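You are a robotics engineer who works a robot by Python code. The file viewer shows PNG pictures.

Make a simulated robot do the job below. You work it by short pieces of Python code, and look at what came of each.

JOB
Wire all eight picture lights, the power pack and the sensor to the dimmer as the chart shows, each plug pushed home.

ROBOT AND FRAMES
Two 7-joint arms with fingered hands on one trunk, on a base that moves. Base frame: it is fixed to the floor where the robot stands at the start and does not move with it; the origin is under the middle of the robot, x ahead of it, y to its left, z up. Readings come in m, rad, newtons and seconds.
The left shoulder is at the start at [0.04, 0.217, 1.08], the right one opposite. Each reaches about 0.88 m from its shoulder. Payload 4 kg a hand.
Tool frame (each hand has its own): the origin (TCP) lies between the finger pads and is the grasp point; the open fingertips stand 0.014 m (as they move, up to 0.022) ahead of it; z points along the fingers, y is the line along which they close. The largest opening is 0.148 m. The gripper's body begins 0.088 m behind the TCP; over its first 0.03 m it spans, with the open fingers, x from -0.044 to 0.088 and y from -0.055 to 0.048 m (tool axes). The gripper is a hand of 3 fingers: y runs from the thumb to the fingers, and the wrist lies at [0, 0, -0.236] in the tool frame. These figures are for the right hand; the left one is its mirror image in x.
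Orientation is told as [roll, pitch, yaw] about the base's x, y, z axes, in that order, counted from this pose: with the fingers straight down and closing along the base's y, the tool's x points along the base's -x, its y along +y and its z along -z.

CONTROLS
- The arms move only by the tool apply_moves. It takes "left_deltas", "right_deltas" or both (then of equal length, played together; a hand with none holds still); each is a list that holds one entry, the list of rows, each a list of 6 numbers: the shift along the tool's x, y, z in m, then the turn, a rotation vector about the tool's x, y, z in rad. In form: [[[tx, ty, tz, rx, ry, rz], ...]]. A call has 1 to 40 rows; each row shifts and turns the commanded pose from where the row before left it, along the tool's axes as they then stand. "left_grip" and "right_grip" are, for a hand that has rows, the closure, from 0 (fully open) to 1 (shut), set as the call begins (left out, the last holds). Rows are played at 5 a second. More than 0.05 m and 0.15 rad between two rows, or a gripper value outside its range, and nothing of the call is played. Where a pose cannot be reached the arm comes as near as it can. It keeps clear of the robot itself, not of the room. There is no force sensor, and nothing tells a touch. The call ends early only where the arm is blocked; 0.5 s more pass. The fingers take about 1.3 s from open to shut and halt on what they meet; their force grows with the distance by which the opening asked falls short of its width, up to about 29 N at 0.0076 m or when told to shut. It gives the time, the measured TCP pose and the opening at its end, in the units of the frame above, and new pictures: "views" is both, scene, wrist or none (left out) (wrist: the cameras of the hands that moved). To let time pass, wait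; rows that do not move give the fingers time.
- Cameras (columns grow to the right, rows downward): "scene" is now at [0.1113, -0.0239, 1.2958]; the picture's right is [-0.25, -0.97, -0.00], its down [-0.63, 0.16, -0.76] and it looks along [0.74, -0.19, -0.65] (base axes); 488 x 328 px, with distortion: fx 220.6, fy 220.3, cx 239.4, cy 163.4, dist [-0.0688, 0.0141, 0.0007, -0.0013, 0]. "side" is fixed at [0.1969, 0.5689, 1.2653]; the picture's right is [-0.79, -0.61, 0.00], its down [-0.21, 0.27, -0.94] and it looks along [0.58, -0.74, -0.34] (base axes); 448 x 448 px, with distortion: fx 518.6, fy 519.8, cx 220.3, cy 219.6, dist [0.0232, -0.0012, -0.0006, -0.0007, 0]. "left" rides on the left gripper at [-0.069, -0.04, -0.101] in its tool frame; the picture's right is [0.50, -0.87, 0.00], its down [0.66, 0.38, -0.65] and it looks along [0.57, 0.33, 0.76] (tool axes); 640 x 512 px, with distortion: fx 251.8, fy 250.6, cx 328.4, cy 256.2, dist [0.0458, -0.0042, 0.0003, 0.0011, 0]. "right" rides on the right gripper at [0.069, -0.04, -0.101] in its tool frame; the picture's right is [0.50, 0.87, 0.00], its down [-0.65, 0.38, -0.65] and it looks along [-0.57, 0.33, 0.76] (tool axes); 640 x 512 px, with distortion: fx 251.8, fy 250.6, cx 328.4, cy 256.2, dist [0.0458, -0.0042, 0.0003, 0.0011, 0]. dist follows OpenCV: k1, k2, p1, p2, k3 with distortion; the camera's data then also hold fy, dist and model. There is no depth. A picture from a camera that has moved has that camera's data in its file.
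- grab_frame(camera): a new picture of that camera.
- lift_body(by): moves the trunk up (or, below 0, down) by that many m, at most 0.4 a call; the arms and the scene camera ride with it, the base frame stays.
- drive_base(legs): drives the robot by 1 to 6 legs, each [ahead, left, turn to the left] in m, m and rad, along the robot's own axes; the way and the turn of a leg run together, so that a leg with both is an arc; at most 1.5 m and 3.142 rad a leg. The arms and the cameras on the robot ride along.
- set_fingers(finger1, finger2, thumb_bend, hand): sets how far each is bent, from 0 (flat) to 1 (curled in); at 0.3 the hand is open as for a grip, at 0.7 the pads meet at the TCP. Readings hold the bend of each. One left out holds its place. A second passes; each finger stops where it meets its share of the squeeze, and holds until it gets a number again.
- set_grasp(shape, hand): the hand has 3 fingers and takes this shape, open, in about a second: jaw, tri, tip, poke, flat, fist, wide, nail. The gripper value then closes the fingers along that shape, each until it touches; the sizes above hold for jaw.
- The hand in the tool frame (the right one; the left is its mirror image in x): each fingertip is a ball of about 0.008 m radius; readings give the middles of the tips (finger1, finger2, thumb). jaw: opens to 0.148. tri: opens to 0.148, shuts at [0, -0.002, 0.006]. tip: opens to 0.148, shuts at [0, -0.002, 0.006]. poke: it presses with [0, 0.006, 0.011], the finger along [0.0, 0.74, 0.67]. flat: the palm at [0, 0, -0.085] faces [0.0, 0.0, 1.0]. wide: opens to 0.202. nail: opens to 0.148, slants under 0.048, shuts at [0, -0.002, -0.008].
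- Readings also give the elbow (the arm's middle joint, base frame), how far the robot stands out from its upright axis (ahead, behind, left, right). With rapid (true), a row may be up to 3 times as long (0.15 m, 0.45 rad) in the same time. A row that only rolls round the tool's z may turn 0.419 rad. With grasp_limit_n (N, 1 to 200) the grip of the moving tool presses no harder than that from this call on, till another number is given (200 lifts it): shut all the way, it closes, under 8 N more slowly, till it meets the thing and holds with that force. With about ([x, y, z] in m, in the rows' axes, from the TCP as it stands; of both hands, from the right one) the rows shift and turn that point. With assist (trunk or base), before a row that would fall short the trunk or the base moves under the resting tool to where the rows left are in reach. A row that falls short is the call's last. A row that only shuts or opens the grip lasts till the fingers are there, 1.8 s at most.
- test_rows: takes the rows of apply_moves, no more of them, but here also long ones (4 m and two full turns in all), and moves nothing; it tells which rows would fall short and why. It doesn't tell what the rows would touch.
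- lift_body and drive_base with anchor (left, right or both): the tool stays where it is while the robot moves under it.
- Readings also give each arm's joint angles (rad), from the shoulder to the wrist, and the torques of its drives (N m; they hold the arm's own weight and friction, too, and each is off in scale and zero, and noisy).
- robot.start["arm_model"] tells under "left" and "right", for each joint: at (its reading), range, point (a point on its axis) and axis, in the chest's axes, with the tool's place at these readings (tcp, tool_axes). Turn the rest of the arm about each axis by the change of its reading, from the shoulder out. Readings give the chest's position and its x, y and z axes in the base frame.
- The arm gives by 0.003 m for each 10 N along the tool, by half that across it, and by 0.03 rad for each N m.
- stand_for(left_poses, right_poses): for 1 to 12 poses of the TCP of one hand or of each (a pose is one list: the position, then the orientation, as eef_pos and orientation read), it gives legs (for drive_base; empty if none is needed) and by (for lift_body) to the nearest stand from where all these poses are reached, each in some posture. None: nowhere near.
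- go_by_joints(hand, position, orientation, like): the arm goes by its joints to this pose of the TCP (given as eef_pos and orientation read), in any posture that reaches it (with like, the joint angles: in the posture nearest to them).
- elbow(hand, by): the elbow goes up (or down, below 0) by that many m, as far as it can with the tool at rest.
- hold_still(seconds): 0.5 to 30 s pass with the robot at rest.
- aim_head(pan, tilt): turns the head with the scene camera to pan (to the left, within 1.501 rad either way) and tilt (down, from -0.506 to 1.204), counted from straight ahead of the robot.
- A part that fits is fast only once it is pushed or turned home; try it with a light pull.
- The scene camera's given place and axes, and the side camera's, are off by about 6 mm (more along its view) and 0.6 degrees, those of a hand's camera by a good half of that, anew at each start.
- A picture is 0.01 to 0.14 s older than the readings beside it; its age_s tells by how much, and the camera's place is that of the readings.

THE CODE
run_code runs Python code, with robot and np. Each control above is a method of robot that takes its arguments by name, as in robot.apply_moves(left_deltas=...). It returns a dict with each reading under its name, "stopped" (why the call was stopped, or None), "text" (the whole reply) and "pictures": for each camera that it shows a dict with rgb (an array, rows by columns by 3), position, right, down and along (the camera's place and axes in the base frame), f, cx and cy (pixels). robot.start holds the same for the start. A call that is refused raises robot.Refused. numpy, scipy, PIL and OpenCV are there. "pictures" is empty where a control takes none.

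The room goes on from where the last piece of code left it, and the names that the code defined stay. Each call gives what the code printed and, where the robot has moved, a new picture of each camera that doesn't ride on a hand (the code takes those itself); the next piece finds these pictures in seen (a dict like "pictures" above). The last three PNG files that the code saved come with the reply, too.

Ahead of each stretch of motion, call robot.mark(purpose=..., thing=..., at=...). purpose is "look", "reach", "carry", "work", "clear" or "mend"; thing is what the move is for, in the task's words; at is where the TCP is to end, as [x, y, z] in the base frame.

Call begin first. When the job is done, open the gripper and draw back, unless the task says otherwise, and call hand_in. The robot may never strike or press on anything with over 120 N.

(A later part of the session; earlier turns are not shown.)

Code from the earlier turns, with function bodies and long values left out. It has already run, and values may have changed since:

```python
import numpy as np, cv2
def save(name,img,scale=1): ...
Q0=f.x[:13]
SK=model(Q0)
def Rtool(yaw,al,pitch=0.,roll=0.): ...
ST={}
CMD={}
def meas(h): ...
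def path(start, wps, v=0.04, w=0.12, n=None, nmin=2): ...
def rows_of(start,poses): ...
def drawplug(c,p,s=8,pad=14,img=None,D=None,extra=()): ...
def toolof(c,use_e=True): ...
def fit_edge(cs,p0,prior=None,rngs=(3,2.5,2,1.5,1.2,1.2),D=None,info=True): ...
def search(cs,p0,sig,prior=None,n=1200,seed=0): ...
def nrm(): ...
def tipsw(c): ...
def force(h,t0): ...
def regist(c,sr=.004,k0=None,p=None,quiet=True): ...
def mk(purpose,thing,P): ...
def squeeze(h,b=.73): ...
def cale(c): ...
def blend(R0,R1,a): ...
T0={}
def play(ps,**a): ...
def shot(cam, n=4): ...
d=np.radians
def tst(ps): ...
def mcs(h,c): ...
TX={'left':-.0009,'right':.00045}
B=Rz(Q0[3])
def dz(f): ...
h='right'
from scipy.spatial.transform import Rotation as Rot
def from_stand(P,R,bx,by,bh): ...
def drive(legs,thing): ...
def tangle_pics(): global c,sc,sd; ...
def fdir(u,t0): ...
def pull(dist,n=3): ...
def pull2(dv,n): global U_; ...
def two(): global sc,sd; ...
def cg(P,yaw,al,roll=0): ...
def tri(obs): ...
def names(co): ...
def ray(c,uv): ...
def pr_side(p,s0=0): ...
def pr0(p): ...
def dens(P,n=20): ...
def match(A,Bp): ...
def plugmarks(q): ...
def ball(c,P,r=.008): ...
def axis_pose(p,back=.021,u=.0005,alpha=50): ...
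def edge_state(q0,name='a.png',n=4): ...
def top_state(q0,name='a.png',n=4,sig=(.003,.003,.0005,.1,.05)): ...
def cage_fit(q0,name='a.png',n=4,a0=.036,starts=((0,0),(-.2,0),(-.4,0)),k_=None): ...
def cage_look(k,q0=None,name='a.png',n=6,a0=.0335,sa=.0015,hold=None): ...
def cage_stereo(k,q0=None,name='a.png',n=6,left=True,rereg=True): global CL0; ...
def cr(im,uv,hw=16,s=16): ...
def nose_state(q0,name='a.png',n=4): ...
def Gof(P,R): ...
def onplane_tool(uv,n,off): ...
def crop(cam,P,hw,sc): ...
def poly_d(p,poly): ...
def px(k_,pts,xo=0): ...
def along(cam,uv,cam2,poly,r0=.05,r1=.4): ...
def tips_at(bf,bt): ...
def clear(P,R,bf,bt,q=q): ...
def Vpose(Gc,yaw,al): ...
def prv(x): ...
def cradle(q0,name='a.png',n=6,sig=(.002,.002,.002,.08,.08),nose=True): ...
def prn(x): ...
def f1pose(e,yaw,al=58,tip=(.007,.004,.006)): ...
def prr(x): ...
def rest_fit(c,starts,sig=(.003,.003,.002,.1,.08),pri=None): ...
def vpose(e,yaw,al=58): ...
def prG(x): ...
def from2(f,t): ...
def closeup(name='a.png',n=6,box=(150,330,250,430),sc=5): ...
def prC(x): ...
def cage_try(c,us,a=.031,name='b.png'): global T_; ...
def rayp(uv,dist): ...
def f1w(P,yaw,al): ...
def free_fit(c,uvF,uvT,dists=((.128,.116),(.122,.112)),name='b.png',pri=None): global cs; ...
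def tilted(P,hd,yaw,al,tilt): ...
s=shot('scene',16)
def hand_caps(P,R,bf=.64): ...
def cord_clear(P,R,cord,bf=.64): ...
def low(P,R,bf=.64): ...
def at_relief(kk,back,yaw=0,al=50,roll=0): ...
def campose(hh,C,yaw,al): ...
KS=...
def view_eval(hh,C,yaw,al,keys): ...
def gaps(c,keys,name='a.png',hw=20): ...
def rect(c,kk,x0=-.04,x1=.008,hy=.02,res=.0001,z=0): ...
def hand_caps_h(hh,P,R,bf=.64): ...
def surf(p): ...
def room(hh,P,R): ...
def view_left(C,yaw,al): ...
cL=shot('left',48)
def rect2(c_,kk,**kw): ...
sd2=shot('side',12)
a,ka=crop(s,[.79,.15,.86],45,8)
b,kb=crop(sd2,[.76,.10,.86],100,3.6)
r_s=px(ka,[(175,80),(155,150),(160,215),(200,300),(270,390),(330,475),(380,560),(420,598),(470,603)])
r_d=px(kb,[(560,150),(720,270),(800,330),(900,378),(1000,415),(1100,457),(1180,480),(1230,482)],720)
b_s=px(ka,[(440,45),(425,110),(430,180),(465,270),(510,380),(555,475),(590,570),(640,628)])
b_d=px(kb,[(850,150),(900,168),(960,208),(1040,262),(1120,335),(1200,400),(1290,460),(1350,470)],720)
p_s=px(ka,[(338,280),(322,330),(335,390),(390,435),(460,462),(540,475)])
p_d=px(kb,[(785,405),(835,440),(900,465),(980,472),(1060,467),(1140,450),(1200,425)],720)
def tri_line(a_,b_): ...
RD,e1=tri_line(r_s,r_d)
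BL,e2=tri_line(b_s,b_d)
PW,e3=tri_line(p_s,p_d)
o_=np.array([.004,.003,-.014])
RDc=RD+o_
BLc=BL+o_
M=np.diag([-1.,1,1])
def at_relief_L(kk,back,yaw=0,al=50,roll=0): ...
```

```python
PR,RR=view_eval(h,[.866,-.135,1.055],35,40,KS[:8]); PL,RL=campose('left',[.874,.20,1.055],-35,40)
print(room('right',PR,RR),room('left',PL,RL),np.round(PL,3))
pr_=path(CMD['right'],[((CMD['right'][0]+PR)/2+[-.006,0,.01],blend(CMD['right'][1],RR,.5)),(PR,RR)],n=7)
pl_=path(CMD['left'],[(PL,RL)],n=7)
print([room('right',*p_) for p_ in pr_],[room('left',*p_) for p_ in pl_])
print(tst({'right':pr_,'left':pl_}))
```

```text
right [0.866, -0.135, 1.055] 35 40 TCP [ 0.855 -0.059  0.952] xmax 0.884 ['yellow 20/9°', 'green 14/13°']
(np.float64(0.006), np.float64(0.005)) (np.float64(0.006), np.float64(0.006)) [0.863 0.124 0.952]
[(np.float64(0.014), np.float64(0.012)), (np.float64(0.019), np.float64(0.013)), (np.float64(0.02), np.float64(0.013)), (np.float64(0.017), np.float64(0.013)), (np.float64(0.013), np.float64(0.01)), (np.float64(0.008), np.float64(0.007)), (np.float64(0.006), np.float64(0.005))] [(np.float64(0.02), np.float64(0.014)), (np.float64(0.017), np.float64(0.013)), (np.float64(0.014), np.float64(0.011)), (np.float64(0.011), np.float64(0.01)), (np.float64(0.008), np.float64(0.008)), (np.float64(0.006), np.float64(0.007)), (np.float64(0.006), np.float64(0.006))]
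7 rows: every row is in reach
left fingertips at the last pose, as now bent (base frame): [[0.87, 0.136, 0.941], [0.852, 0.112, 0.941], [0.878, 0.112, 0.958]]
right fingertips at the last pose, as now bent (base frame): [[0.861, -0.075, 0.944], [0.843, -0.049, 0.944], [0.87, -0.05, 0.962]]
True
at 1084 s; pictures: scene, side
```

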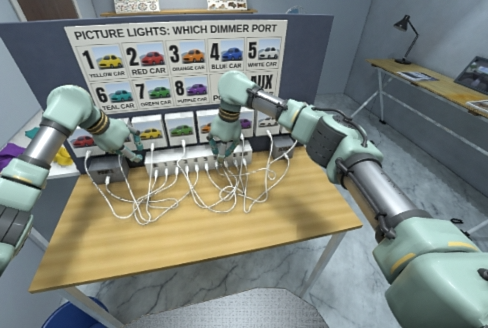

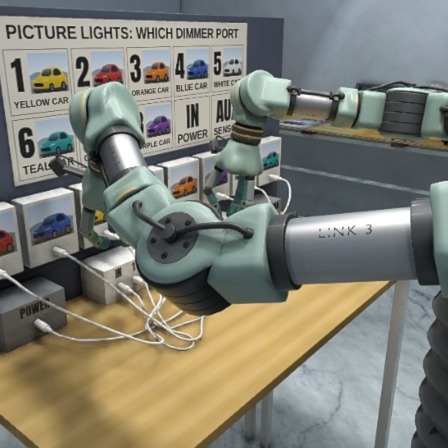

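```python
def visible(hh,C,yaw,al,keys):
    P,R=campose(hh,C,yaw,al); m=1 if hh=='right' else -1
    Rc_=np.array([[.5,m*.87,0],[-.65*m,.38,-.65],[-.57*m,.33,.76]])
    caps=[cp for cp in hand_caps_h(hh,P,R) if cp[3]!='cam']; out={}
    for kk in keys:
        okk=True
        for bk in (-.004,.03):
            v=SK[kk]-bk*nrm()-np.array(C); w=Rc_@(R.T@v); u=328+252*w[0]/w[2]; vv=256+251*w[1]/w[2]
            pts=np.array(C)+np.linspace(.02,1,50)[:,None]*v; cl=9
            for a_,b_,r_,nm in caps:
                t=np.clip((pts-a_)@(b_-a_)/((b_-a_)@(b_-a_)),0,1); cl=min(cl,np.linalg.norm(pts-a_-t[:,None]*(b_-a_),axis=1).min()-r_)
            okk&=bool(25<u<615 and 25<vv<490 and w[2]>0 and cl>.005)
        v=SK[kk]-np.array(C)
        if okk: out[kk]=(round(np.linalg.norm(v)*100),round(np.degrees(np.arcsin(v@nrm()/np.linalg.norm(v)))))
    return P,R,out
import itertools
for hh,keys,ys,yaws in [('left',['red','blue'],(.17,.2,.23,.25),(-35,-45,-55)),('right',['green','orange'],(-.15,-.18,-.21),(35,45,55))]:
    best=[]
    for y,yaw,al,z,dx in itertools.product(ys,yaws,(30,36,42),(1.055,1.07),(.036,.041)):
        C=[SK['white'][0]+.0253*(y+.408)-dx,y,z]; P,R,o=visible(hh,C,yaw,al,keys); rm=room(hh,P,R)
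        if len(o)==len(keys) and min(rm)>=.01: best.append((sum(v[0]+v[1] for v in o.values()),np.round(C,3).tolist(),yaw,al,o,[float(x) for x in rm]))
    best.sort(key=lambda b:b[0])
    for b in best[:4]:
        P,R=campose(hh,b[1],b[2],b[3]); r=robot.test_rows(**{hh+'_deltas':[rows_of(CMD[hh],path(CMD[hh],[(P,R)],n=8))]}); print(hh,b,r['text'].split('\n')[0][:60])
```

```text
left (59, [0.871, 0.23, 1.07], -35, 42, {'red': (15, 14), 'blue': (19, 11)}, [0.022, 0.01]) left hand would fall short: row 7, 8 (row 7: joint 7 at its 
left (61, [0.866, 0.23, 1.07], -35, 42, {'red': (15, 15), 'blue': (19, 12)}, [0.023, 0.015]) every row is in reach
left (61, [0.866, 0.23, 1.07], -45, 30, {'red': (15, 15), 'blue': (19, 12)}, [0.03, 0.012]) left hand would fall short: row 6, 7, 8 (row 6: joint 7 at i
left (61, [0.866, 0.23, 1.07], -45, 36, {'red': (15, 15), 'blue': (19, 12)}, [0.028, 0.013]) left hand would fall short: row 6, 7, 8 (row 6: joint 7 at i
right (61, [0.855, -0.21, 1.07], 35, 30, {'green': (19, 12), 'orange': (15, 15)}, [0.028, 0.013]) every row is in reach
right (61, [0.855, -0.21, 1.07], 45, 30, {'green': (19, 12), 'orange': (15, 15)}, [0.031, 0.011]) every row is in reach
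right (61, [0.855, -0.21, 1.07], 45, 36, {'green': (19, 12), 'orange': (15, 15)}, [0.029, 0.012]) every row is in reach
right (61, [0.855, -0.21, 1.07], 45, 42, {'green': (19, 12), 'orange': (15, 15)}, [0.029, 0.013]) every row is in reach
at 1084 s; pictures: scene, side
```

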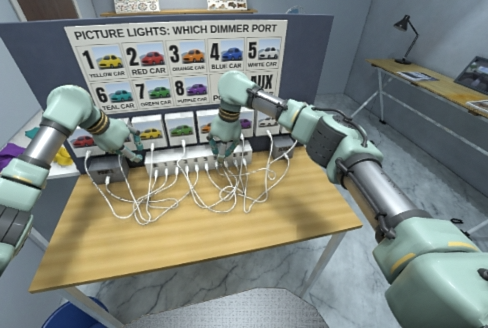

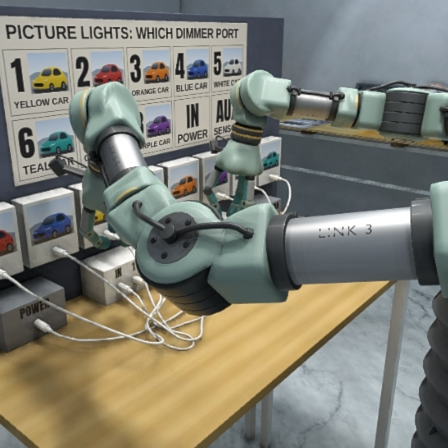

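```python
PR,RR=campose('right',[.855,-.205,1.068],35,36); PL,RL=campose('left',[.867,.228,1.07],-34,42)
pr_=path(CMD['right'],[(PR,RR)],n=6); pl_=path(CMD['left'],[(PL,RL)],n=6)
assert tst({'right':pr_,'left':pl_})
mk('look','light plugs: gap check',PR)
play({'right':pr_,'left':pl_})
cR2=shot('right',48); cL2=shot('left',48)
save('b.png',np.hstack([cL2['rgb'],cR2['rgb']]))
def rect3(c_,kk,**kw):
    im=rect(c_,kk,x0=-.031,x1=.016,hy=.016,**kw); return (255*(im/255.)**1.2).astype(np.uint8)
save('a.png',np.vstack([np.hstack([rect3(cL2,kk) for kk in ['red','blue','yellow','POWER']]),np.hstack([rect3(cR2,kk) for kk in ['yellow','green','orange','p6']])]))
```

```text
6 rows: every row is in reach
left fingertips at the last pose, as now bent (base frame): [[0.867, 0.162, 0.957], [0.85, 0.137, 0.957], [0.875, 0.138, 0.975]]
right fingertips at the last pose, as now bent (base frame): [[0.844, -0.15, 0.955], [0.826, -0.124, 0.955], [0.853, -0.124, 0.971]]
  right t=1087.1 m-c [ 1.3 -0.3  3.1] q [ 1.44  0.3  -1.27  1.18  1.59 -1.35 -2.52]
  left t=1087.1 m-c [ 1.7 -3.4  0.2] q [ 1.2   0.53 -0.66  1.11  1.58 -1.54 -2.99]
at 1087 s; pictures: scene, side, b.png, a.png
```

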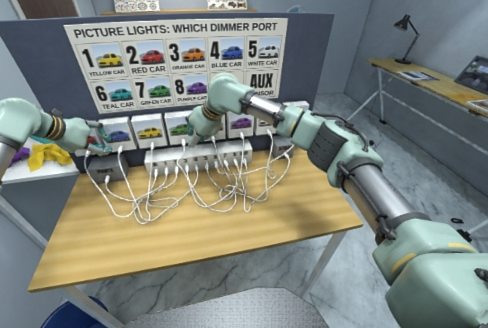

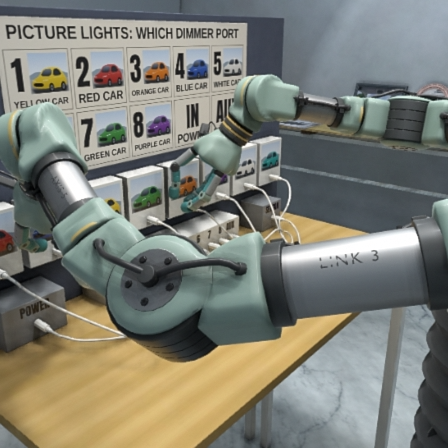

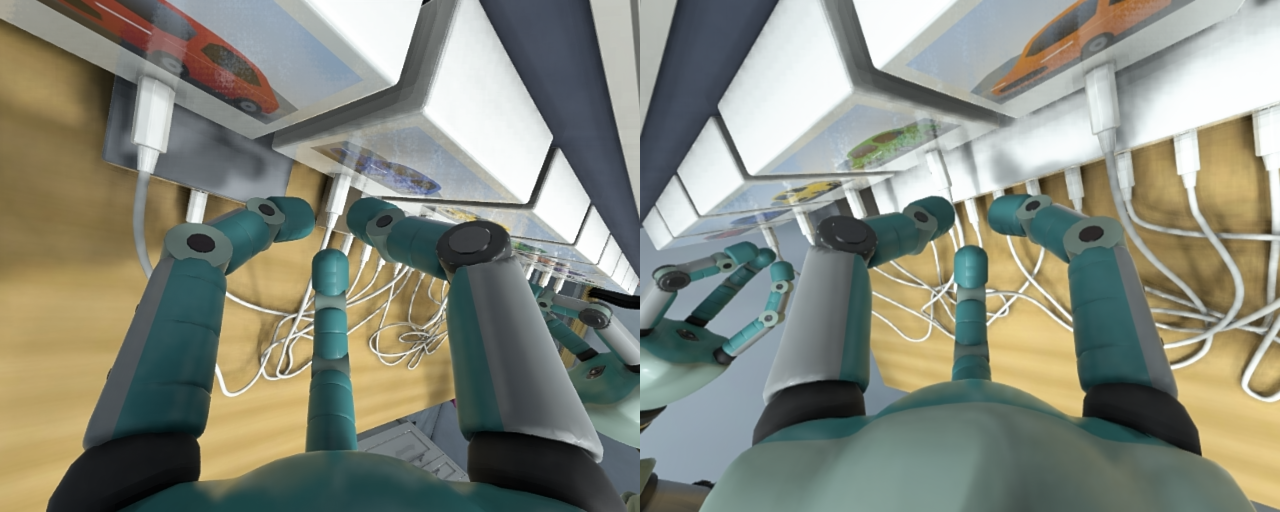

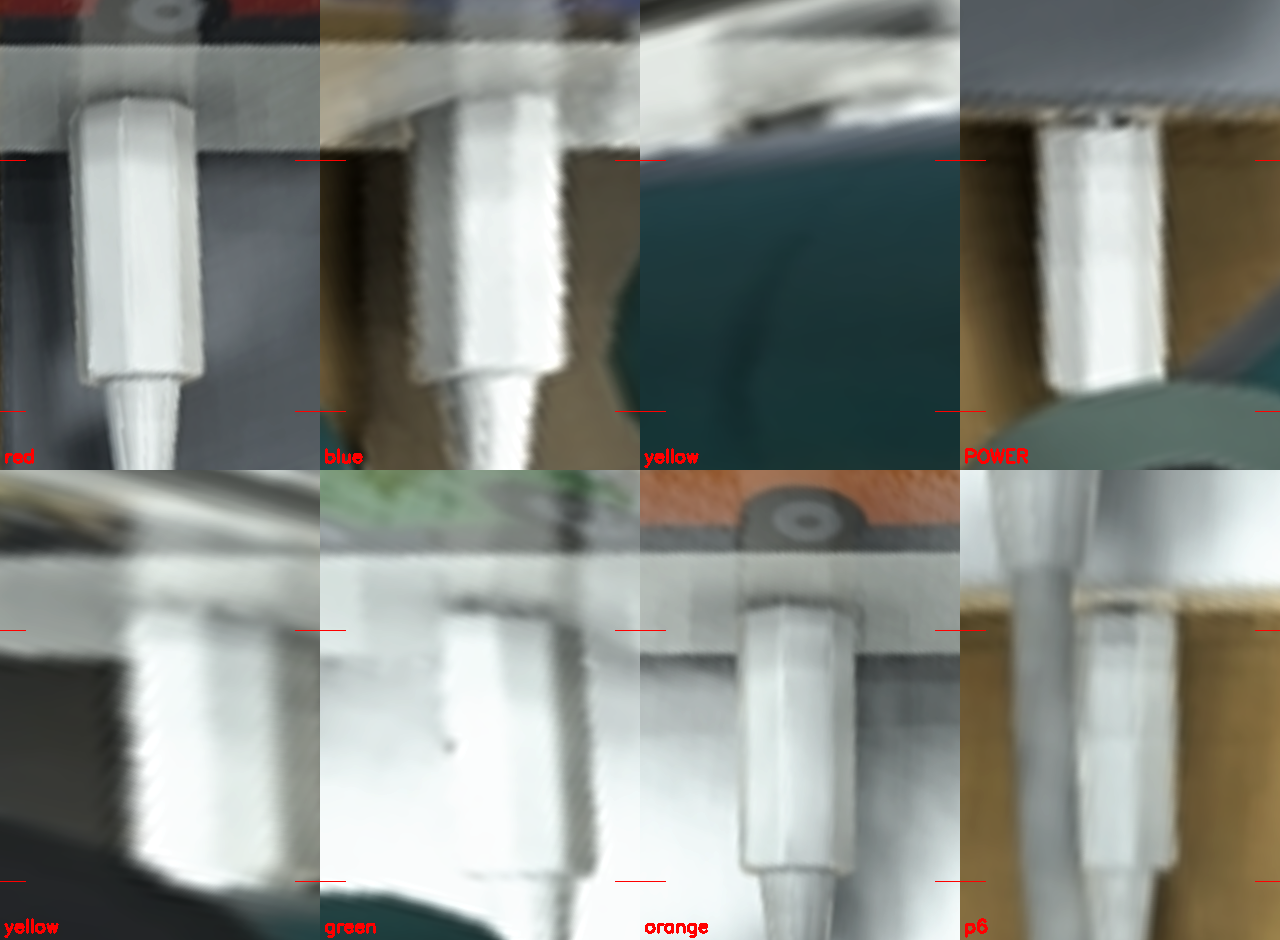

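```python
PG,RG=at_relief('green',.0325,0,50,0); PP,RP=at_relief_L('POWER',.0325,0,42,24)
upP=Rot.from_rotvec(d(24)*nrm()).as_matrix()@np.array([0,0,1.])
PG1=PG+B@np.array([-.005,0,.012]); PP1=PP-.005*nrm()+.012*upP
PLc,RLc=CMD['left']; PRc,RRc=CMD['right']
wl=[(np.array([.835,.152,.955]),blend(RLc,RP,.45)),(PP+np.array([-.006,-.028,.075]),blend(RLc,RP,.92)),(PP+np.array([-.006,-.014,.035]),RP),(PP1,RP)]
wr=[(PG+np.array([-.022,-.012,.035]),blend(RRc,RG,.75)),(PG1,RG)]
pl_=path(CMD['left'],wl,n=12); pr_=path(CMD['right'],wr,n=9); pr_=pr_+[pr_[-1]]*3
for P,R in pl_: print(np.round(P,3),min(cord_clear(P,R@M,RDc,.65).values()),min(cord_clear(P,R@M,BLc,.65).values()),low(P,R@M),round(max(max(a_[0],b_[0])+r_ for a_,b_,r_,nm in hand_caps(P,R@M,.65)),3))
print([room('right',*p_) for p_ in pr_[:9]])
print(tst({'right':pr_,'left':pl_}))
```

```text
[0.856 0.15  0.968] 44 36 0.147 0.886
[0.849 0.15  0.966] 45 36 0.145 0.876
[0.842 0.151 0.963] 45 35 0.141 0.87
[0.837 0.152 0.958] 44 32 0.135 0.865
[0.834 0.152 0.953] 42 29 0.129 0.863
[0.832 0.153 0.945] 38 23 0.121 0.861
[0.83  0.153 0.934] 32 16 0.109 0.86
[0.829 0.154 0.921] 24 10 0.095 0.859
[0.829 0.156 0.905] 13 6 0.077 0.859
[0.829 0.165 0.879] -5 8 0.051 0.859
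[0.83  0.174 0.856] -1 17 0.027 0.86
[0.83  0.178 0.845] 4 21 0.016 0.86
[(np.float64(0.023), np.float64(0.018)), (np.float64(0.024), np.float64(0.028)), (np.float64(0.024), np.float64(0.029)), (np.float64(0.024), np.float64(0.029)), (np.float64(0.023), np.float64(0.028)), (np.float64(0.023), np.float64(0.028)), (np.float64(0.018), np.float64(0.025)), (np.float64(0.002), np.float64(0.017)), (np.float64(-0.007), np.float64(0.012))]
12 rows: every row is in reach
left fingertips at the last pose, as now bent (base frame): [[0.829, 0.195, 0.841], [0.828, 0.168, 0.829], [0.848, 0.174, 0.851]]
right fingertips at the last pose, as now bent (base frame): [[0.858, -0.109, 0.93], [0.858, -0.077, 0.93], [0.876, -0.094, 0.951]]
True
at 1087 s; pictures: scene, side
```

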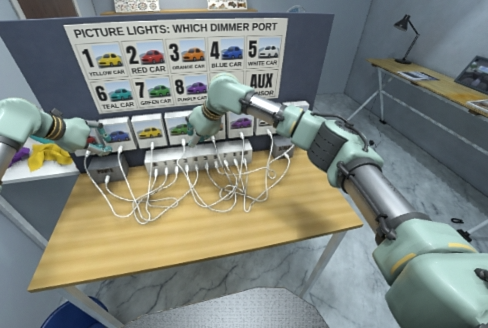

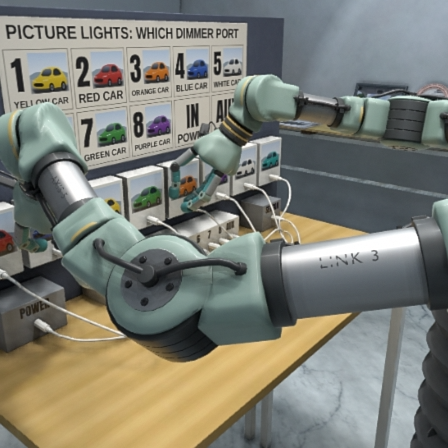

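```python
wl=[(np.array([.835,.152,.955]),blend(RLc,RP,.45)),(PP+np.array([-.004,-.031,.075]),blend(RLc,RP,.92)),(PP+np.array([-.004,-.019,.037]),RP),(PP1,RP)]
pl_=path(CMD['left'],wl,n=13); pr_=path(CMD['right'],wr,n=10); pr_=pr_+[pr_[-1]]*3
assert tst({'right':pr_,'left':pl_})
mk('reach','power pack plug and green light plug: strain relief',PP)
play({'right':pr_,'left':pl_},left_grip=.865,right_grip=.865)
def locate(hh,kk,sig=.003,n=8):
    c_=regist(shot(hh,n)); cs_=[cale(c_)]
    p0=np.r_[SK[kk]-.0008*nrm(),Q0[3],0]
    pri=lambda x: np.r_[(x[:3]-p0[:3])/sig,(x[3]-p0[3])/.015,x[4]/.015]
    x=search(cs_,p0,(sig*.8,sig*.6,sig*.6,.01,.01),pri,n=1500); x=fit_edge(cs_,x,pri,rngs=(2,1.5,1.2,1.2))
    Pt,Rt=toolof(c_); G=Pt+Rt@np.array([TX[hh],.0022,.005])
    print(hh,kk,'plug-nominal',np.round((x[:3]-SK[kk])@B*1e3,1),'pinch rel plug front',np.round((G-x[:3])@B*1e3,1),'tips',np.round((tipsw(c_)-x[:3])@B*1e3,1).tolist(),'m-c',np.round(mcs(hh,c_)@B*1e3,1))
    return c_,x,(G-x[:3])@B,drawplug(cs_[0],x,pad=18)
oL=locate('left','POWER'); oR=locate('right','green')
save('a.png',np.hstack([oL[3],oR[3]])); save('b.png',np.hstack([oL[0]['rgb'],oR[0]['rgb']]))
```

```text
13 rows: every row is in reach
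left fingertips at the last pose, as now bent (base frame): [[0.829, 0.195, 0.841], [0.828, 0.168, 0.829], [0.848, 0.173, 0.851]]
right fingertips at the last pose, as now bent (base frame): [[0.857, -0.109, 0.93], [0.858, -0.077, 0.93], [0.876, -0.094, 0.951]]
  right t=1090.3 m-c [ 0.6 -1.2  1.2] q [ 1.38  0.09 -1.41  1.21  0.97 -1.5  -1.48]
  left t=1090.3 m-c [-0.5 -1.3  0.1] q [ 0.98  0.51 -0.97  1.44  0.76 -1.64 -2.11]
   left  dropped [] e [0. 0. 0. 0. 0. 0.]
   edges [104] sd mm [0.52 0.1  0.89] deg [0.3 0.8]
left POWER plug-nominal [-1.5 -0.2 -0.1] pinch rel plug front [-36.2  -7.    9. ] tips [[-40.3, 8.3, 9.7], [-40.5, -19.8, -2.4], [-20.1, -12.9, 19.7]] m-c [-0.2 -2.3 -2.1]
   right  dropped [] e [0. 0. 0. 0. 0. 0.]
   edges [100] sd mm [0.73 0.49 0.93] deg [0.5 0.8]
right green plug-nominal [-1.1  0.1 -0.1] pinch rel plug front [-36.8   0.5  13.3] tips [[-40.3, -14.3, 7.4], [-40.2, 17.1, 6.9], [-23.9, 1.2, 28.4]] m-c [-0.3  0.5  1.2]
at 1090 s; pictures: scene, side, a.png, b.png
```

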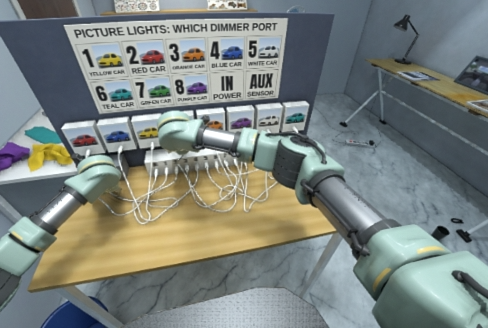

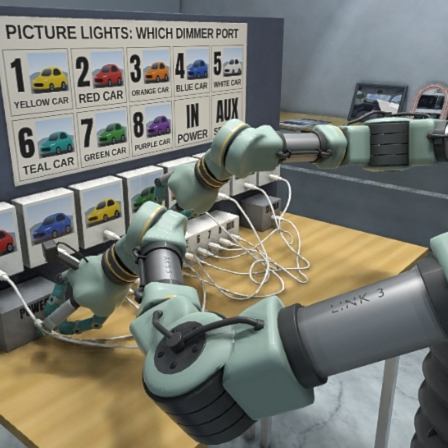

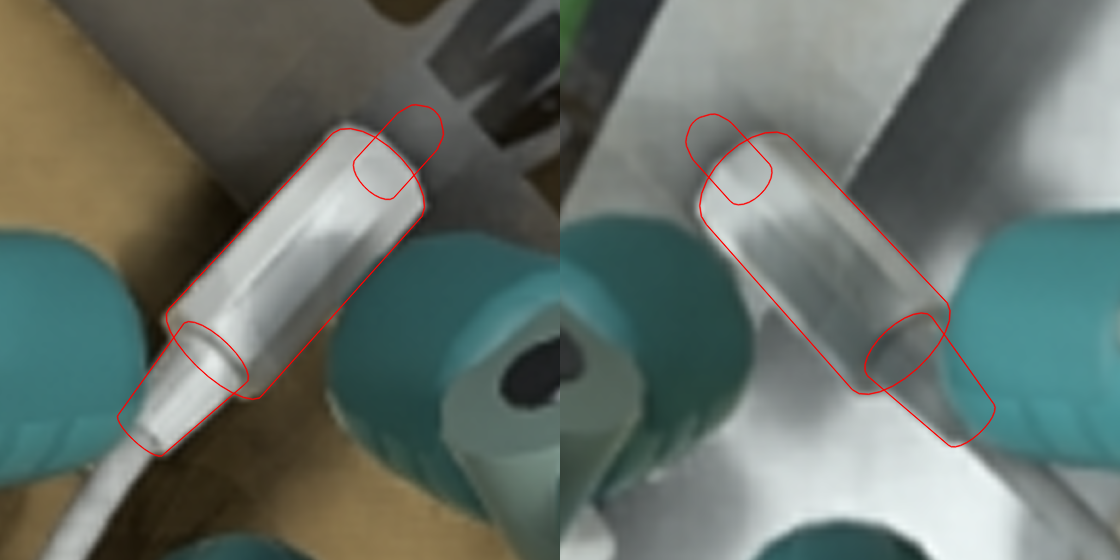

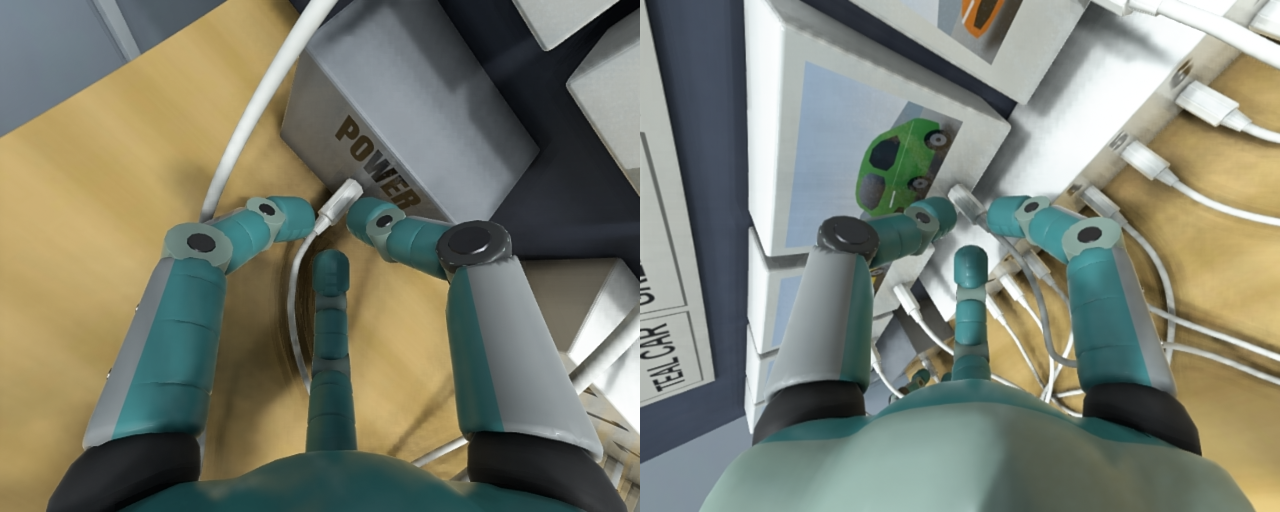

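```python
def to_pinch(hh,g,tgt,n=3):
    Pc,Rc=CMD[hh]; dv=B@(np.array(tgt)*1e-3-g)
    return [(Pc+dv*a,Rc) for a in (.35,.8,1.0)]
play({'left':to_pinch('left',oL[2],(-32,0,.3)),'right':to_pinch('right',oR[2],(-32,0,0))},left_grip=.845,right_grip=.865)
oL=locate('left','POWER',.002); oR=locate('right','green',.002)
save('a.png',np.hstack([oL[3],oR[3]]))
```

```text
left t=1092.2 m-c [-0.5 -2.6 -1.1] q [ 0.97  0.52 -0.98  1.4   0.74 -1.58 -2.14]
  right t=1092.2 m-c [ 0.5 -0.6  2.6] q [ 1.36  0.09 -1.42  1.18  0.94 -1.46 -1.5 ]
   left  dropped [] e [0. 0. 0. 0. 0. 0.]
   edges [118] sd mm [0.34 0.11 0.71] deg [0.3 0.8]
left POWER plug-nominal [-2.3 -0.2  0.2] pinch rel plug front [-31.5  -0.1  -0.5] tips [[-36.9, 16.7, 0.7], [-37.0, -13.7, -13.0], [-14.1, -6.5, 12.4]] m-c [-0.5 -2.4 -2.5]
   right  dropped [] e [0. 0. 0. 0. 0. 0.]
   edges [79] sd mm [0.98 0.65 1.11] deg [0.6 0.7]
right green plug-nominal [-3.8  0.3 -2.7] pinch rel plug front [-28.9  -0.7   2.8] tips [[-32.4, -15.5, -3.1], [-32.3, 15.9, -3.7], [-16.1, 0.1, 17.8]] m-c [-0.  -0.   1.3]
at 1092 s; pictures: scene, side, a.png
```

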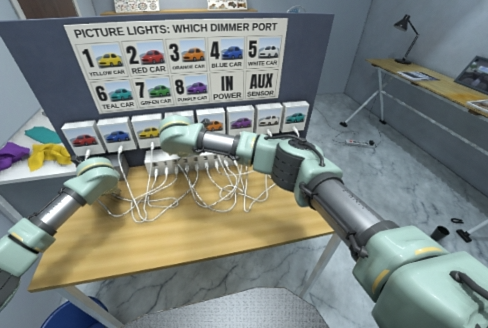

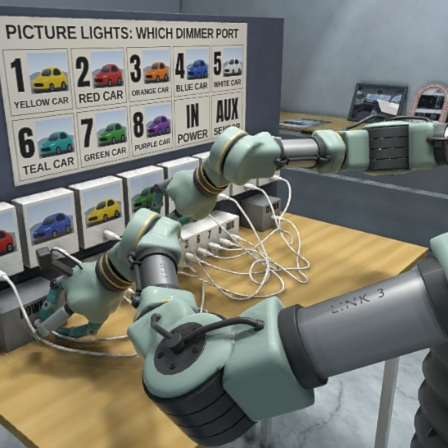

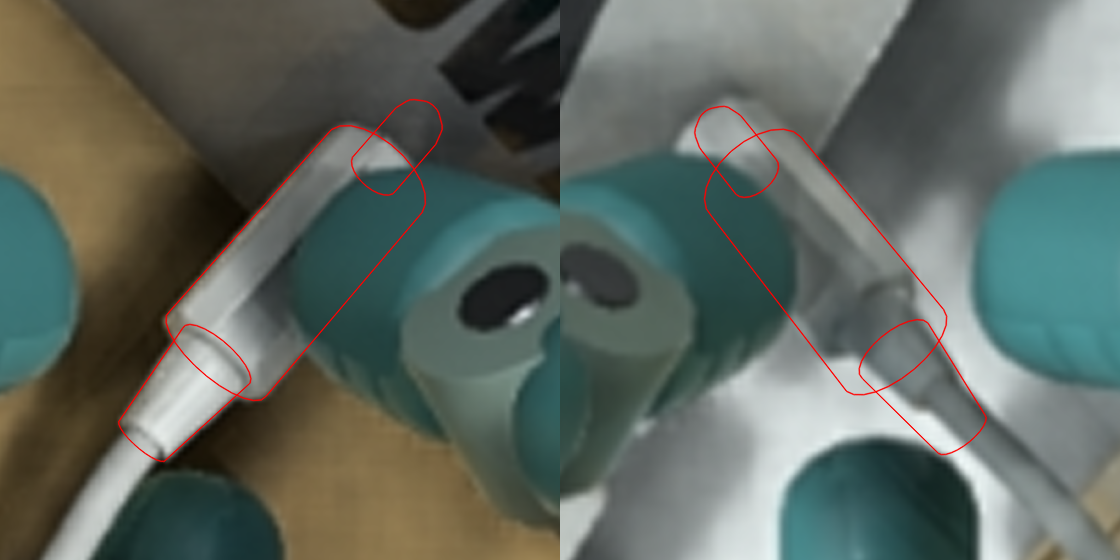

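```python
T0['left']=np.array(ST['left_joint torques']); T0['right']=np.array(ST['right_joint torques'])
squeeze('left'); squeeze('right')
mk('work','power pack plug and green light plug: push home',SK['POWER']-.03*nrm())
def push_rows(hh,ds,dy=0,dz=0):
    Pc,Rc=CMD[hh]; return [(Pc+B@np.array([a,dy*a/ds[-1],dz*a/ds[-1]])*1e-3,Rc) for a in ds]
play({'left':push_rows('left',(1,3,5.5,8,9.5),.5),'right':push_rows('right',(1,3,5.5,8,9.5),-.5)})
print('F',force('left',T0['left']),force('right',T0['right']))
cl_=regist(shot('left',8)); cr_=regist(shot('right',8))
print(np.round((tipsw(cl_)-SK['POWER'])@B*1e3,1).tolist(),np.round(mcs('left',cl_)@B*1e3,1)); print(np.round((tipsw(cr_)-SK['green'])@B*1e3,1).tolist(),np.round(mcs('right',cr_)@B*1e3,1))
save('a.png',np.hstack([cv2.resize((255*(x_['rgb'][160:300,260:400]/255.)**.75).astype(np.uint8),None,fx=5,fy=5,interpolation=cv2.INTER_CUBIC) for x_ in (cl_,cr_)]))
```

```text
tips [[-6.8, 1.9, 4.5], [10.0, 2.6, 5.7], [-0.4, -20.4, 5.9]]
   tips [[8.3, 1.9, 5.3], [-7.0, 1.7, 4.5], [-0.4, -17.6, 5.2]]
  left t=1096.1 m-c [-5.6  0.8 -0.9] q [ 0.99  0.5  -0.99  1.35  0.74 -1.55 -2.16]
  right t=1096.1 m-c [-7.7  1.4  2. ] q [ 1.37  0.07 -1.42  1.12  0.95 -1.42 -1.54]
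F 16.2 18.1
   left  dropped [] e [0. 0. 0. 0. 0. 0.]
   right  dropped [] e [0. 0. 0. 0. 0. 0.]
[[-32.4, 9.3, -0.2], [-29.6, -4.8, -8.8], [-11.2, -2.7, 11.5]] [-4.9  1.2 -3.5]
[[-31.9, -9.3, -0.3], [-31.9, 7.7, -0.1], [-17.4, 0.7, 14.6]] [-7.1  0.8  0.9]
at 1096 s; pictures: scene, side, a.png
```

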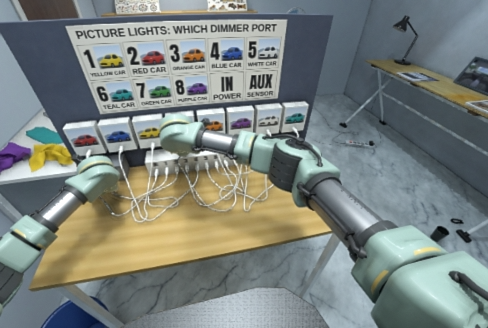

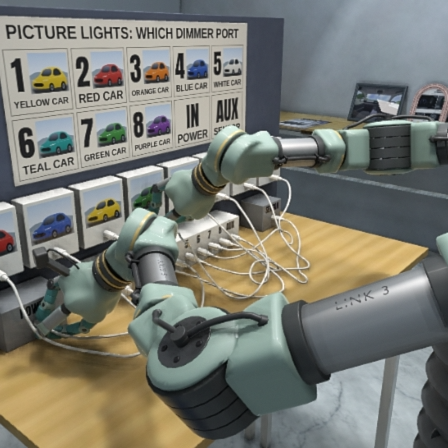

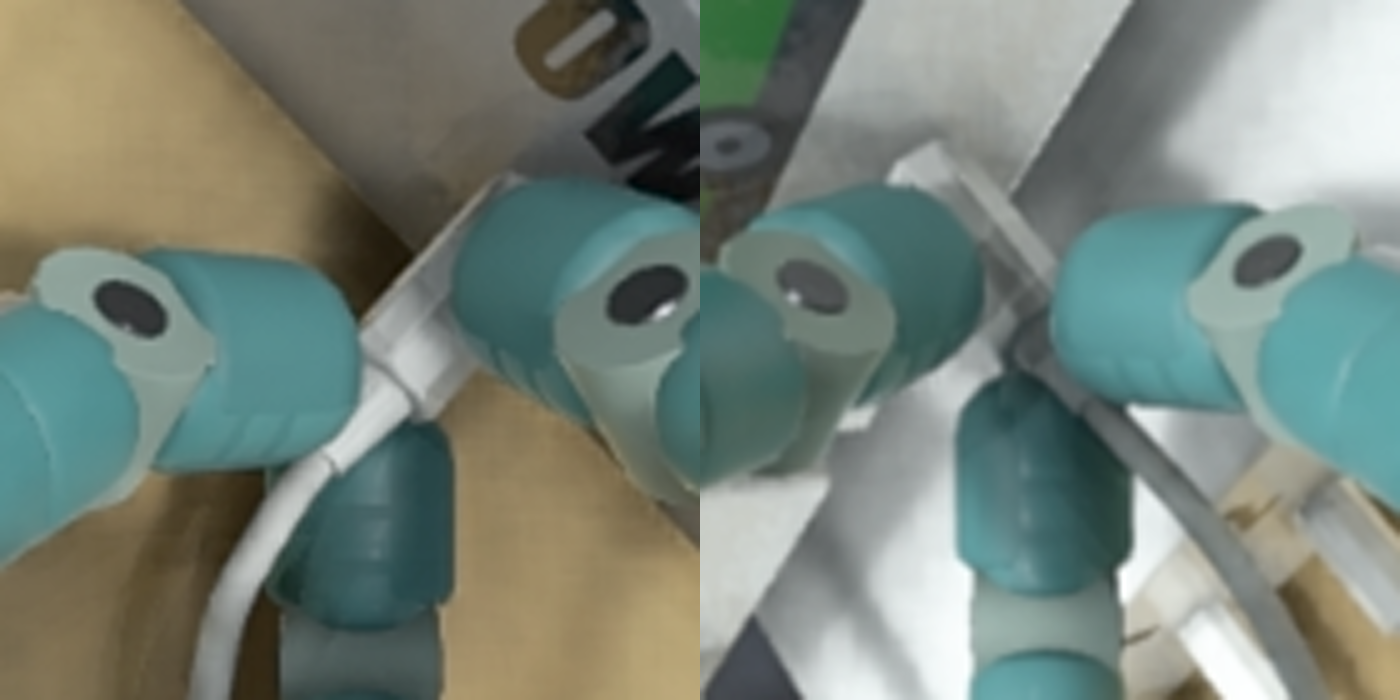

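```python
play({'left':push_rows('left',(.8,1.5),-1.2,2.5)})
print('F',force('left',T0['left']))
def ease_rows(hh,res=1.5):
    Pc,Rc=CMD[hh]; mc=(meas(hh)[0]-Pc)@nrm(); b=-mc-res*1e-3+.0005
    print(hh,'mc',round(mc*1e3,1),'back',round(b*1e3,1)); return [(Pc-nrm()*b*a,Rc) for a in (.6,1)]
mk('clear','power pack plug and green light plug',np.array([.83,.06,.96]))
play({'left':ease_rows('left'),'right':ease_rows('right')})
print('F',force('left',T0['left']),force('right',T0['right']))
PLc,RLc=CMD['left']; PRc,RRc=CMD['right']
PL,RL=campose('left',[.860,.165,1.06],-30,30); PR,RR=campose('right',[.855,-.205,1.068],35,36)
wl=[(PLc-.008*nrm()+.012*upP,RLc),(PP+np.array([-.006,-.019,.037]),RLc),(PP+np.array([-.006,-.031,.078]),blend(RLc,RL,.08)),(np.array([.832,.135,.95]),blend(RLc,RL,.55)),(PL,RL)]
wr=[(PRc+B@np.array([-.009,0,.014]),RRc),(PG+np.array([-.024,-.016,.036]),blend(RRc,RR,.3)),(PR,RR)]
pl_=[CMD['left']]+path(CMD['left'],wl,n=12); pr_=[CMD['right']]+path(CMD['right'],wr,n=9); pr_=pr_+[pr_[-1]]*3
print([(min(cord_clear(P,R@M,RDc,.645).values()),min(cord_clear(P,R@M,BLc,.645).values())) for P,R in pl_],room('left',PL,RL))
assert tst({'right':pr_,'left':pl_})
play({'right':pr_,'left':pl_},left_grip=.85,right_grip=.86)
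cR3=shot('right',48); cL3=shot('left',48)
save('b.png',np.hstack([cL3['rgb'],cR3['rgb']]))
save('a.png',np.vstack([np.hstack([rect3(cL,'POWER'),rect3(cL3,'POWER'),rect3(cL3,'IN'),rect3(cL3,'blue')]),np.hstack([rect3(cR2,'green'),rect3(cR3,'green'),rect3(cR3,'orange'),rect3(cR3,'p6')])]))
```

```text
left t=1096.9 m-c [-5.8  1.  -3. ] q [ 0.99  0.5  -0.99  1.34  0.74 -1.56 -2.16]
F 18.3
left mc -5.9 back 4.9
right mc -7.7 back 6.7
  left t=1097.7 m-c [-2.   1.  -2.3] q [ 0.99  0.5  -0.99  1.37  0.74 -1.57 -2.15]
  right t=1097.7 m-c [-1.1  0.5  2. ] q [ 1.36  0.08 -1.42  1.16  0.94 -1.44 -1.52]
F 12.1 10.3
[(2, 19), (4, 23), (-10, 10), (6, 2), (23, 4), (34, 8), (43, 14), (49, 18), (54, 19), (59, 21), (66, 23), (73, 19), (76, 18)] (np.float64(0.017), np.float64(0.018))
13 rows: every row is in reach
left fingertips at the last pose, as now bent (base frame): [[0.841, 0.101, 0.947], [0.835, 0.087, 0.943], [0.858, 0.085, 0.957]]
right fingertips at the last pose, as now bent (base frame): [[0.844, -0.141, 0.961], [0.834, -0.127, 0.961], [0.852, -0.124, 0.971]]
  right t=1101.5 m-c [ 0.6 -2.   1.8] q [ 1.44  0.3  -1.27  1.18  1.59 -1.34 -2.52]
  left t=1101.5 m-c [ 2.1 -2.7 -0.9] q [ 1.25  0.42 -0.76  1.14  1.55 -1.78 -2.65]
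at 1102 s; pictures: scene, side, b.png, a.png
```

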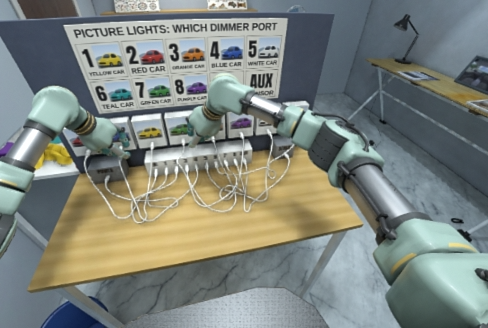

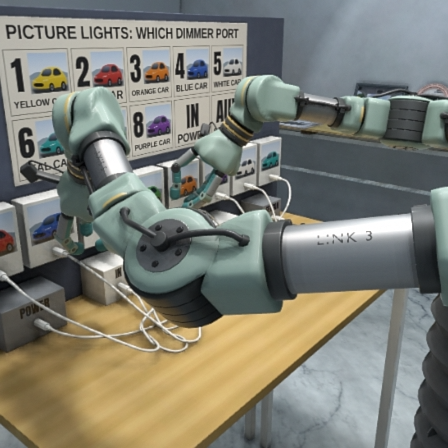

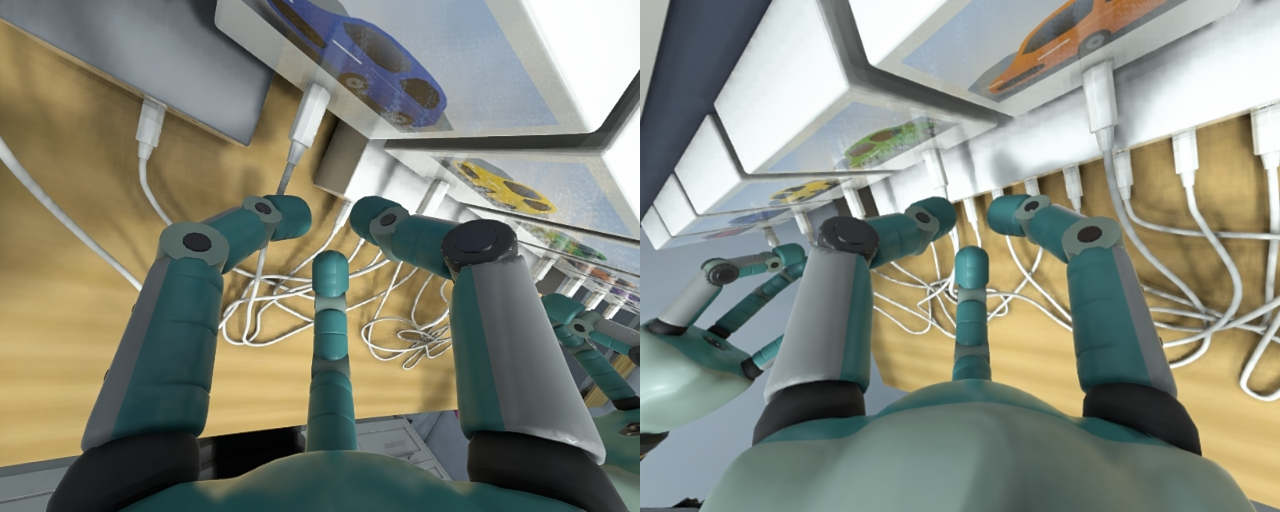

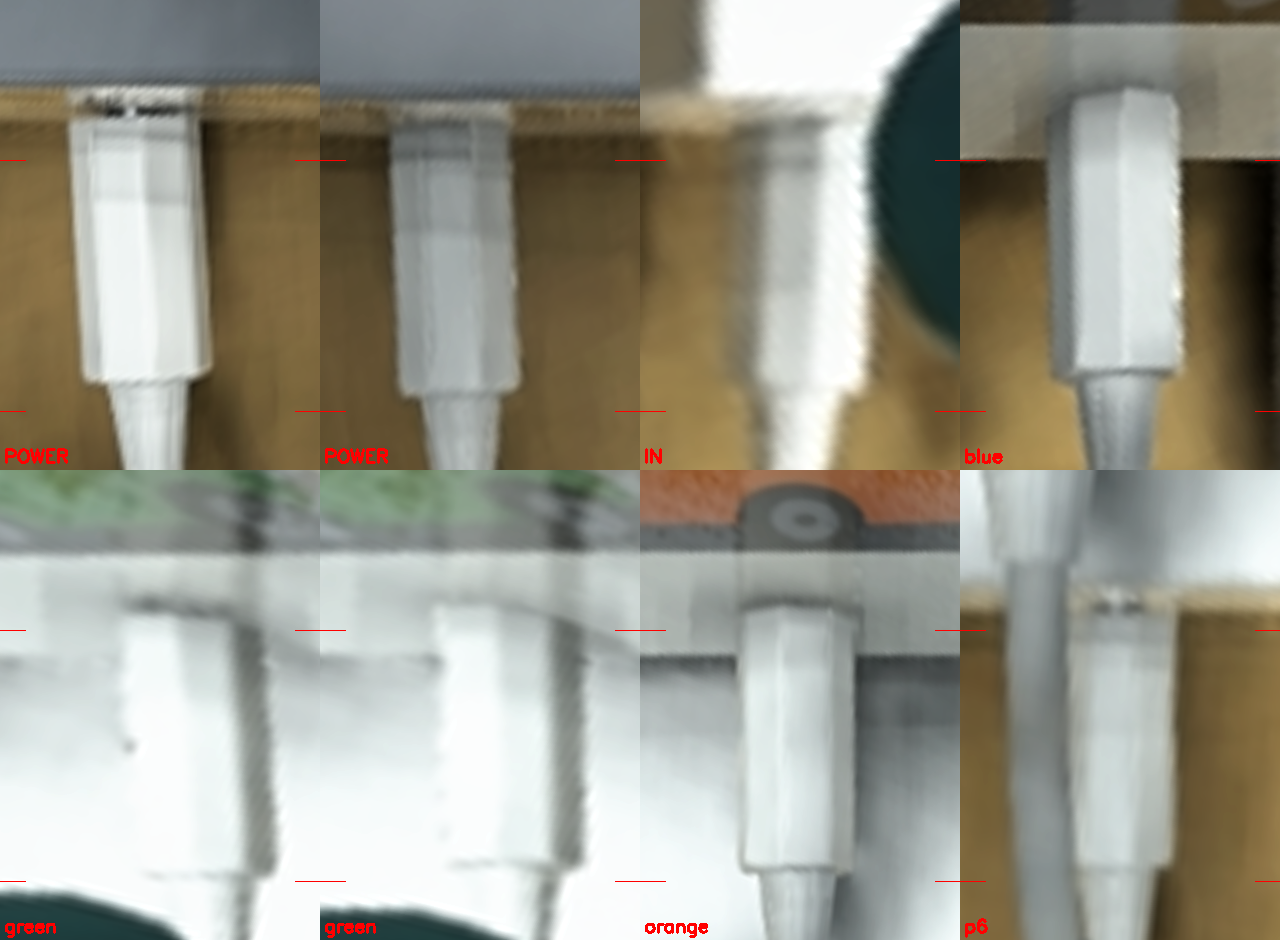

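```python
import inspect,time
cR=shot('right',16); cL=shot('left',16); cS=shot('scene',8)
print(type(cR), cR.keys())
save('R.png',cR['rgb'],1.5); save('L.png',cL['rgb'],1.5); save('S.png',cS['rgb'],2)
for n in ['at_relief','locate','to_pinch','squeeze','push_rows','ease_rows','campose','room']:
    print('---',n); 
    try: dz(n)
    except Exception as e: print(e)
```

```text
<class 'dict'> dict_keys(['position', 'right', 'down', 'along', 'f', 'cx', 'cy', 'fy', 'dist', 'model', 'age_s', 'rgb', 'tcp', 'tips', 'cam', 't'])
--- at_relief
at_relief (kk, back, yaw=0, al=50, roll=0) Rot from_rotvec|self d roll CALL nrm CALL * CALL as_matrix|self CALL Rtool Q0 3 BINARY_SUBSCR d yaw CALL + d al CALL CALL @ =>R; SK kk BINARY_SUBSCR back nrm CALL * - R np array|self BUILD_LIST (0.00045, 0.0022, 0.005) LIST_EXTEND CALL @ - R BUILD_TUPLE RETURN_VALUE
--- locate
locate (hh, kk, sig=0.003, n=8) sig p0 regist shot hh, n CALL CALL =>c_; cale c_ CALL BUILD_LIST =>cs_; np r_ SK kk BINARY_SUBSCR 0.0008 nrm CALL * - Q0 3 BINARY_SUBSCR 0 BUILD_TUPLE BINARY_SUBSCR =>p0; p0 sig BUILD_TUPLE <code object <lambda> at 0x7f0a2982e330, file "code725", line 9> MAKE_FUNCTION closure =>pri; search cs_ p0 sig 0.8 * sig 0.6 * sig 0.6 * 0.01 0.01 BUILD_TUPLE pri 1500 ('n',) CALL_KW =>x; fit_edge cs_, x pri (2, 1.5, 1.2, 1.2) ('rngs',) CALL_KW =>x; toolof c_ CALL UNPACK_SEQUENCE =>Pt, Rt; Pt, Rt np array|self TX hh BINARY_SUBSCR 0.0022 0.005 BUILD_LIST CALL @ + =>G; print hh, kk 'plug-nominal' np round|self x None 3 BINARY_SLICE SK kk BINARY_SUBSCR - B @ 1000.0 * 1 CALL 'pinch rel plug front' np round|self G, x None 3 BINARY_SLICE - B @ 1000.0 * 1 CALL 'tips' np round|self tipsw c_ CALL x None 3 BINARY_SLICE - B @ 1000.0 * 1 CALL tolist|self CALL 'm-c' np round|self mcs hh, c_ CALL B @ 1000.0 * 1 CALL CALL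 POP_TOP c_, x G, x None 3 BINARY_SLICE - B @ drawplug cs_ 0 BINARY_SUBSCR x 18 ('pad',) CALL_KW BUILD_TUPLE RETURN_VALUE
--- to_pinch
to_pinch (hh, g, tgt, n=3) CMD hh BINARY_SUBSCR UNPACK_SEQUENCE =>Pc, Rc; B np array|self tgt CALL 0.001 * g - @ =>dv; (0.35, 0.8, 1.0) GET_ITER a SWAP BUILD_LIST SWAP GET_ITER to L2 =>a, Pc; dv, a * + Rc BUILD_TUPLE LIST_APPEND to L1 END_FOR POP_TOP SWAP =>a; RETURN_VALUE SWAP POP_TOP SWAP =>a; RERAISE
--- squeeze
squeeze (h, b=0.73) upd robot set_fingers|self b, b h ('finger1', 'finger2', 'hand') CALL_KW CALL =>r; print '   tips' np round|self 1000.0 np array|self ST h '_fingertips' + BINARY_SUBSCR CALL * 1 CALL tolist|self CALL CALL POP_TOP None
--- push_rows
push_rows (hh, ds, dy=0, dz=0) CMD hh BINARY_SUBSCR UNPACK_SEQUENCE =>Pc, Rc; ds GET_ITER a SWAP BUILD_LIST SWAP GET_ITER to L2 =>a, Pc; B np array|self a, dy a * ds -1 BINARY_SUBSCR / dz, a * ds -1 BINARY_SUBSCR / BUILD_LIST CALL @ 0.001 * + Rc BUILD_TUPLE LIST_APPEND to L1 END_FOR POP_TOP SWAP =>a; RETURN_VALUE SWAP POP_TOP SWAP =>a; RERAISE
--- ease_rows
ease_rows (hh, res=1.5) CMD hh BINARY_SUBSCR UNPACK_SEQUENCE =>Pc, Rc; meas hh CALL 0 BINARY_SUBSCR Pc - nrm CALL @ =>mc, mc; UNARY_NEGATIVE res 0.001 * - 0.0005 + =>b; print hh 'mc' round mc 1000.0 * 1 CALL 'back' round b 1000.0 * 1 CALL CALL POP_TOP (0.6, 1) GET_ITER a SWAP BUILD_LIST SWAP GET_ITER to L2 =>a, Pc; nrm CALL b * a * - Rc BUILD_TUPLE LIST_APPEND to L1 END_FOR POP_TOP SWAP =>a; RETURN_VALUE SWAP POP_TOP SWAP =>a; RERAISE
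--- campose
campose (hh, C, yaw, al) Rtool d yaw CALL d al CALL CALL =>R; np array|self hh 'right' bool(==) to L1 0.069 to L2 -0.069 -0.04 -0.101 BUILD_LIST CALL =>t; np array|self C CALL R, t @ - R BUILD_TUPLE RETURN_VALUE
--- room
room (hh, P, R) hand_caps_h hh, P R CALL =>caps; min <code object <genexpr> at 0x7f0a297df990, file "code715", line 9> MAKE_FUNCTION caps GET_ITER CALL CALL =>zc; min <code object <genexpr> at 0x7f0a297dfe10, file "code715", line 10> MAKE_FUNCTION caps GET_ITER CALL CALL =>xc; round zc 3 CALL round xc 3 CALL BUILD_TUPLE RETURN_VALUE
at 1102 s; pictures: R.png, L.png, S.png
```

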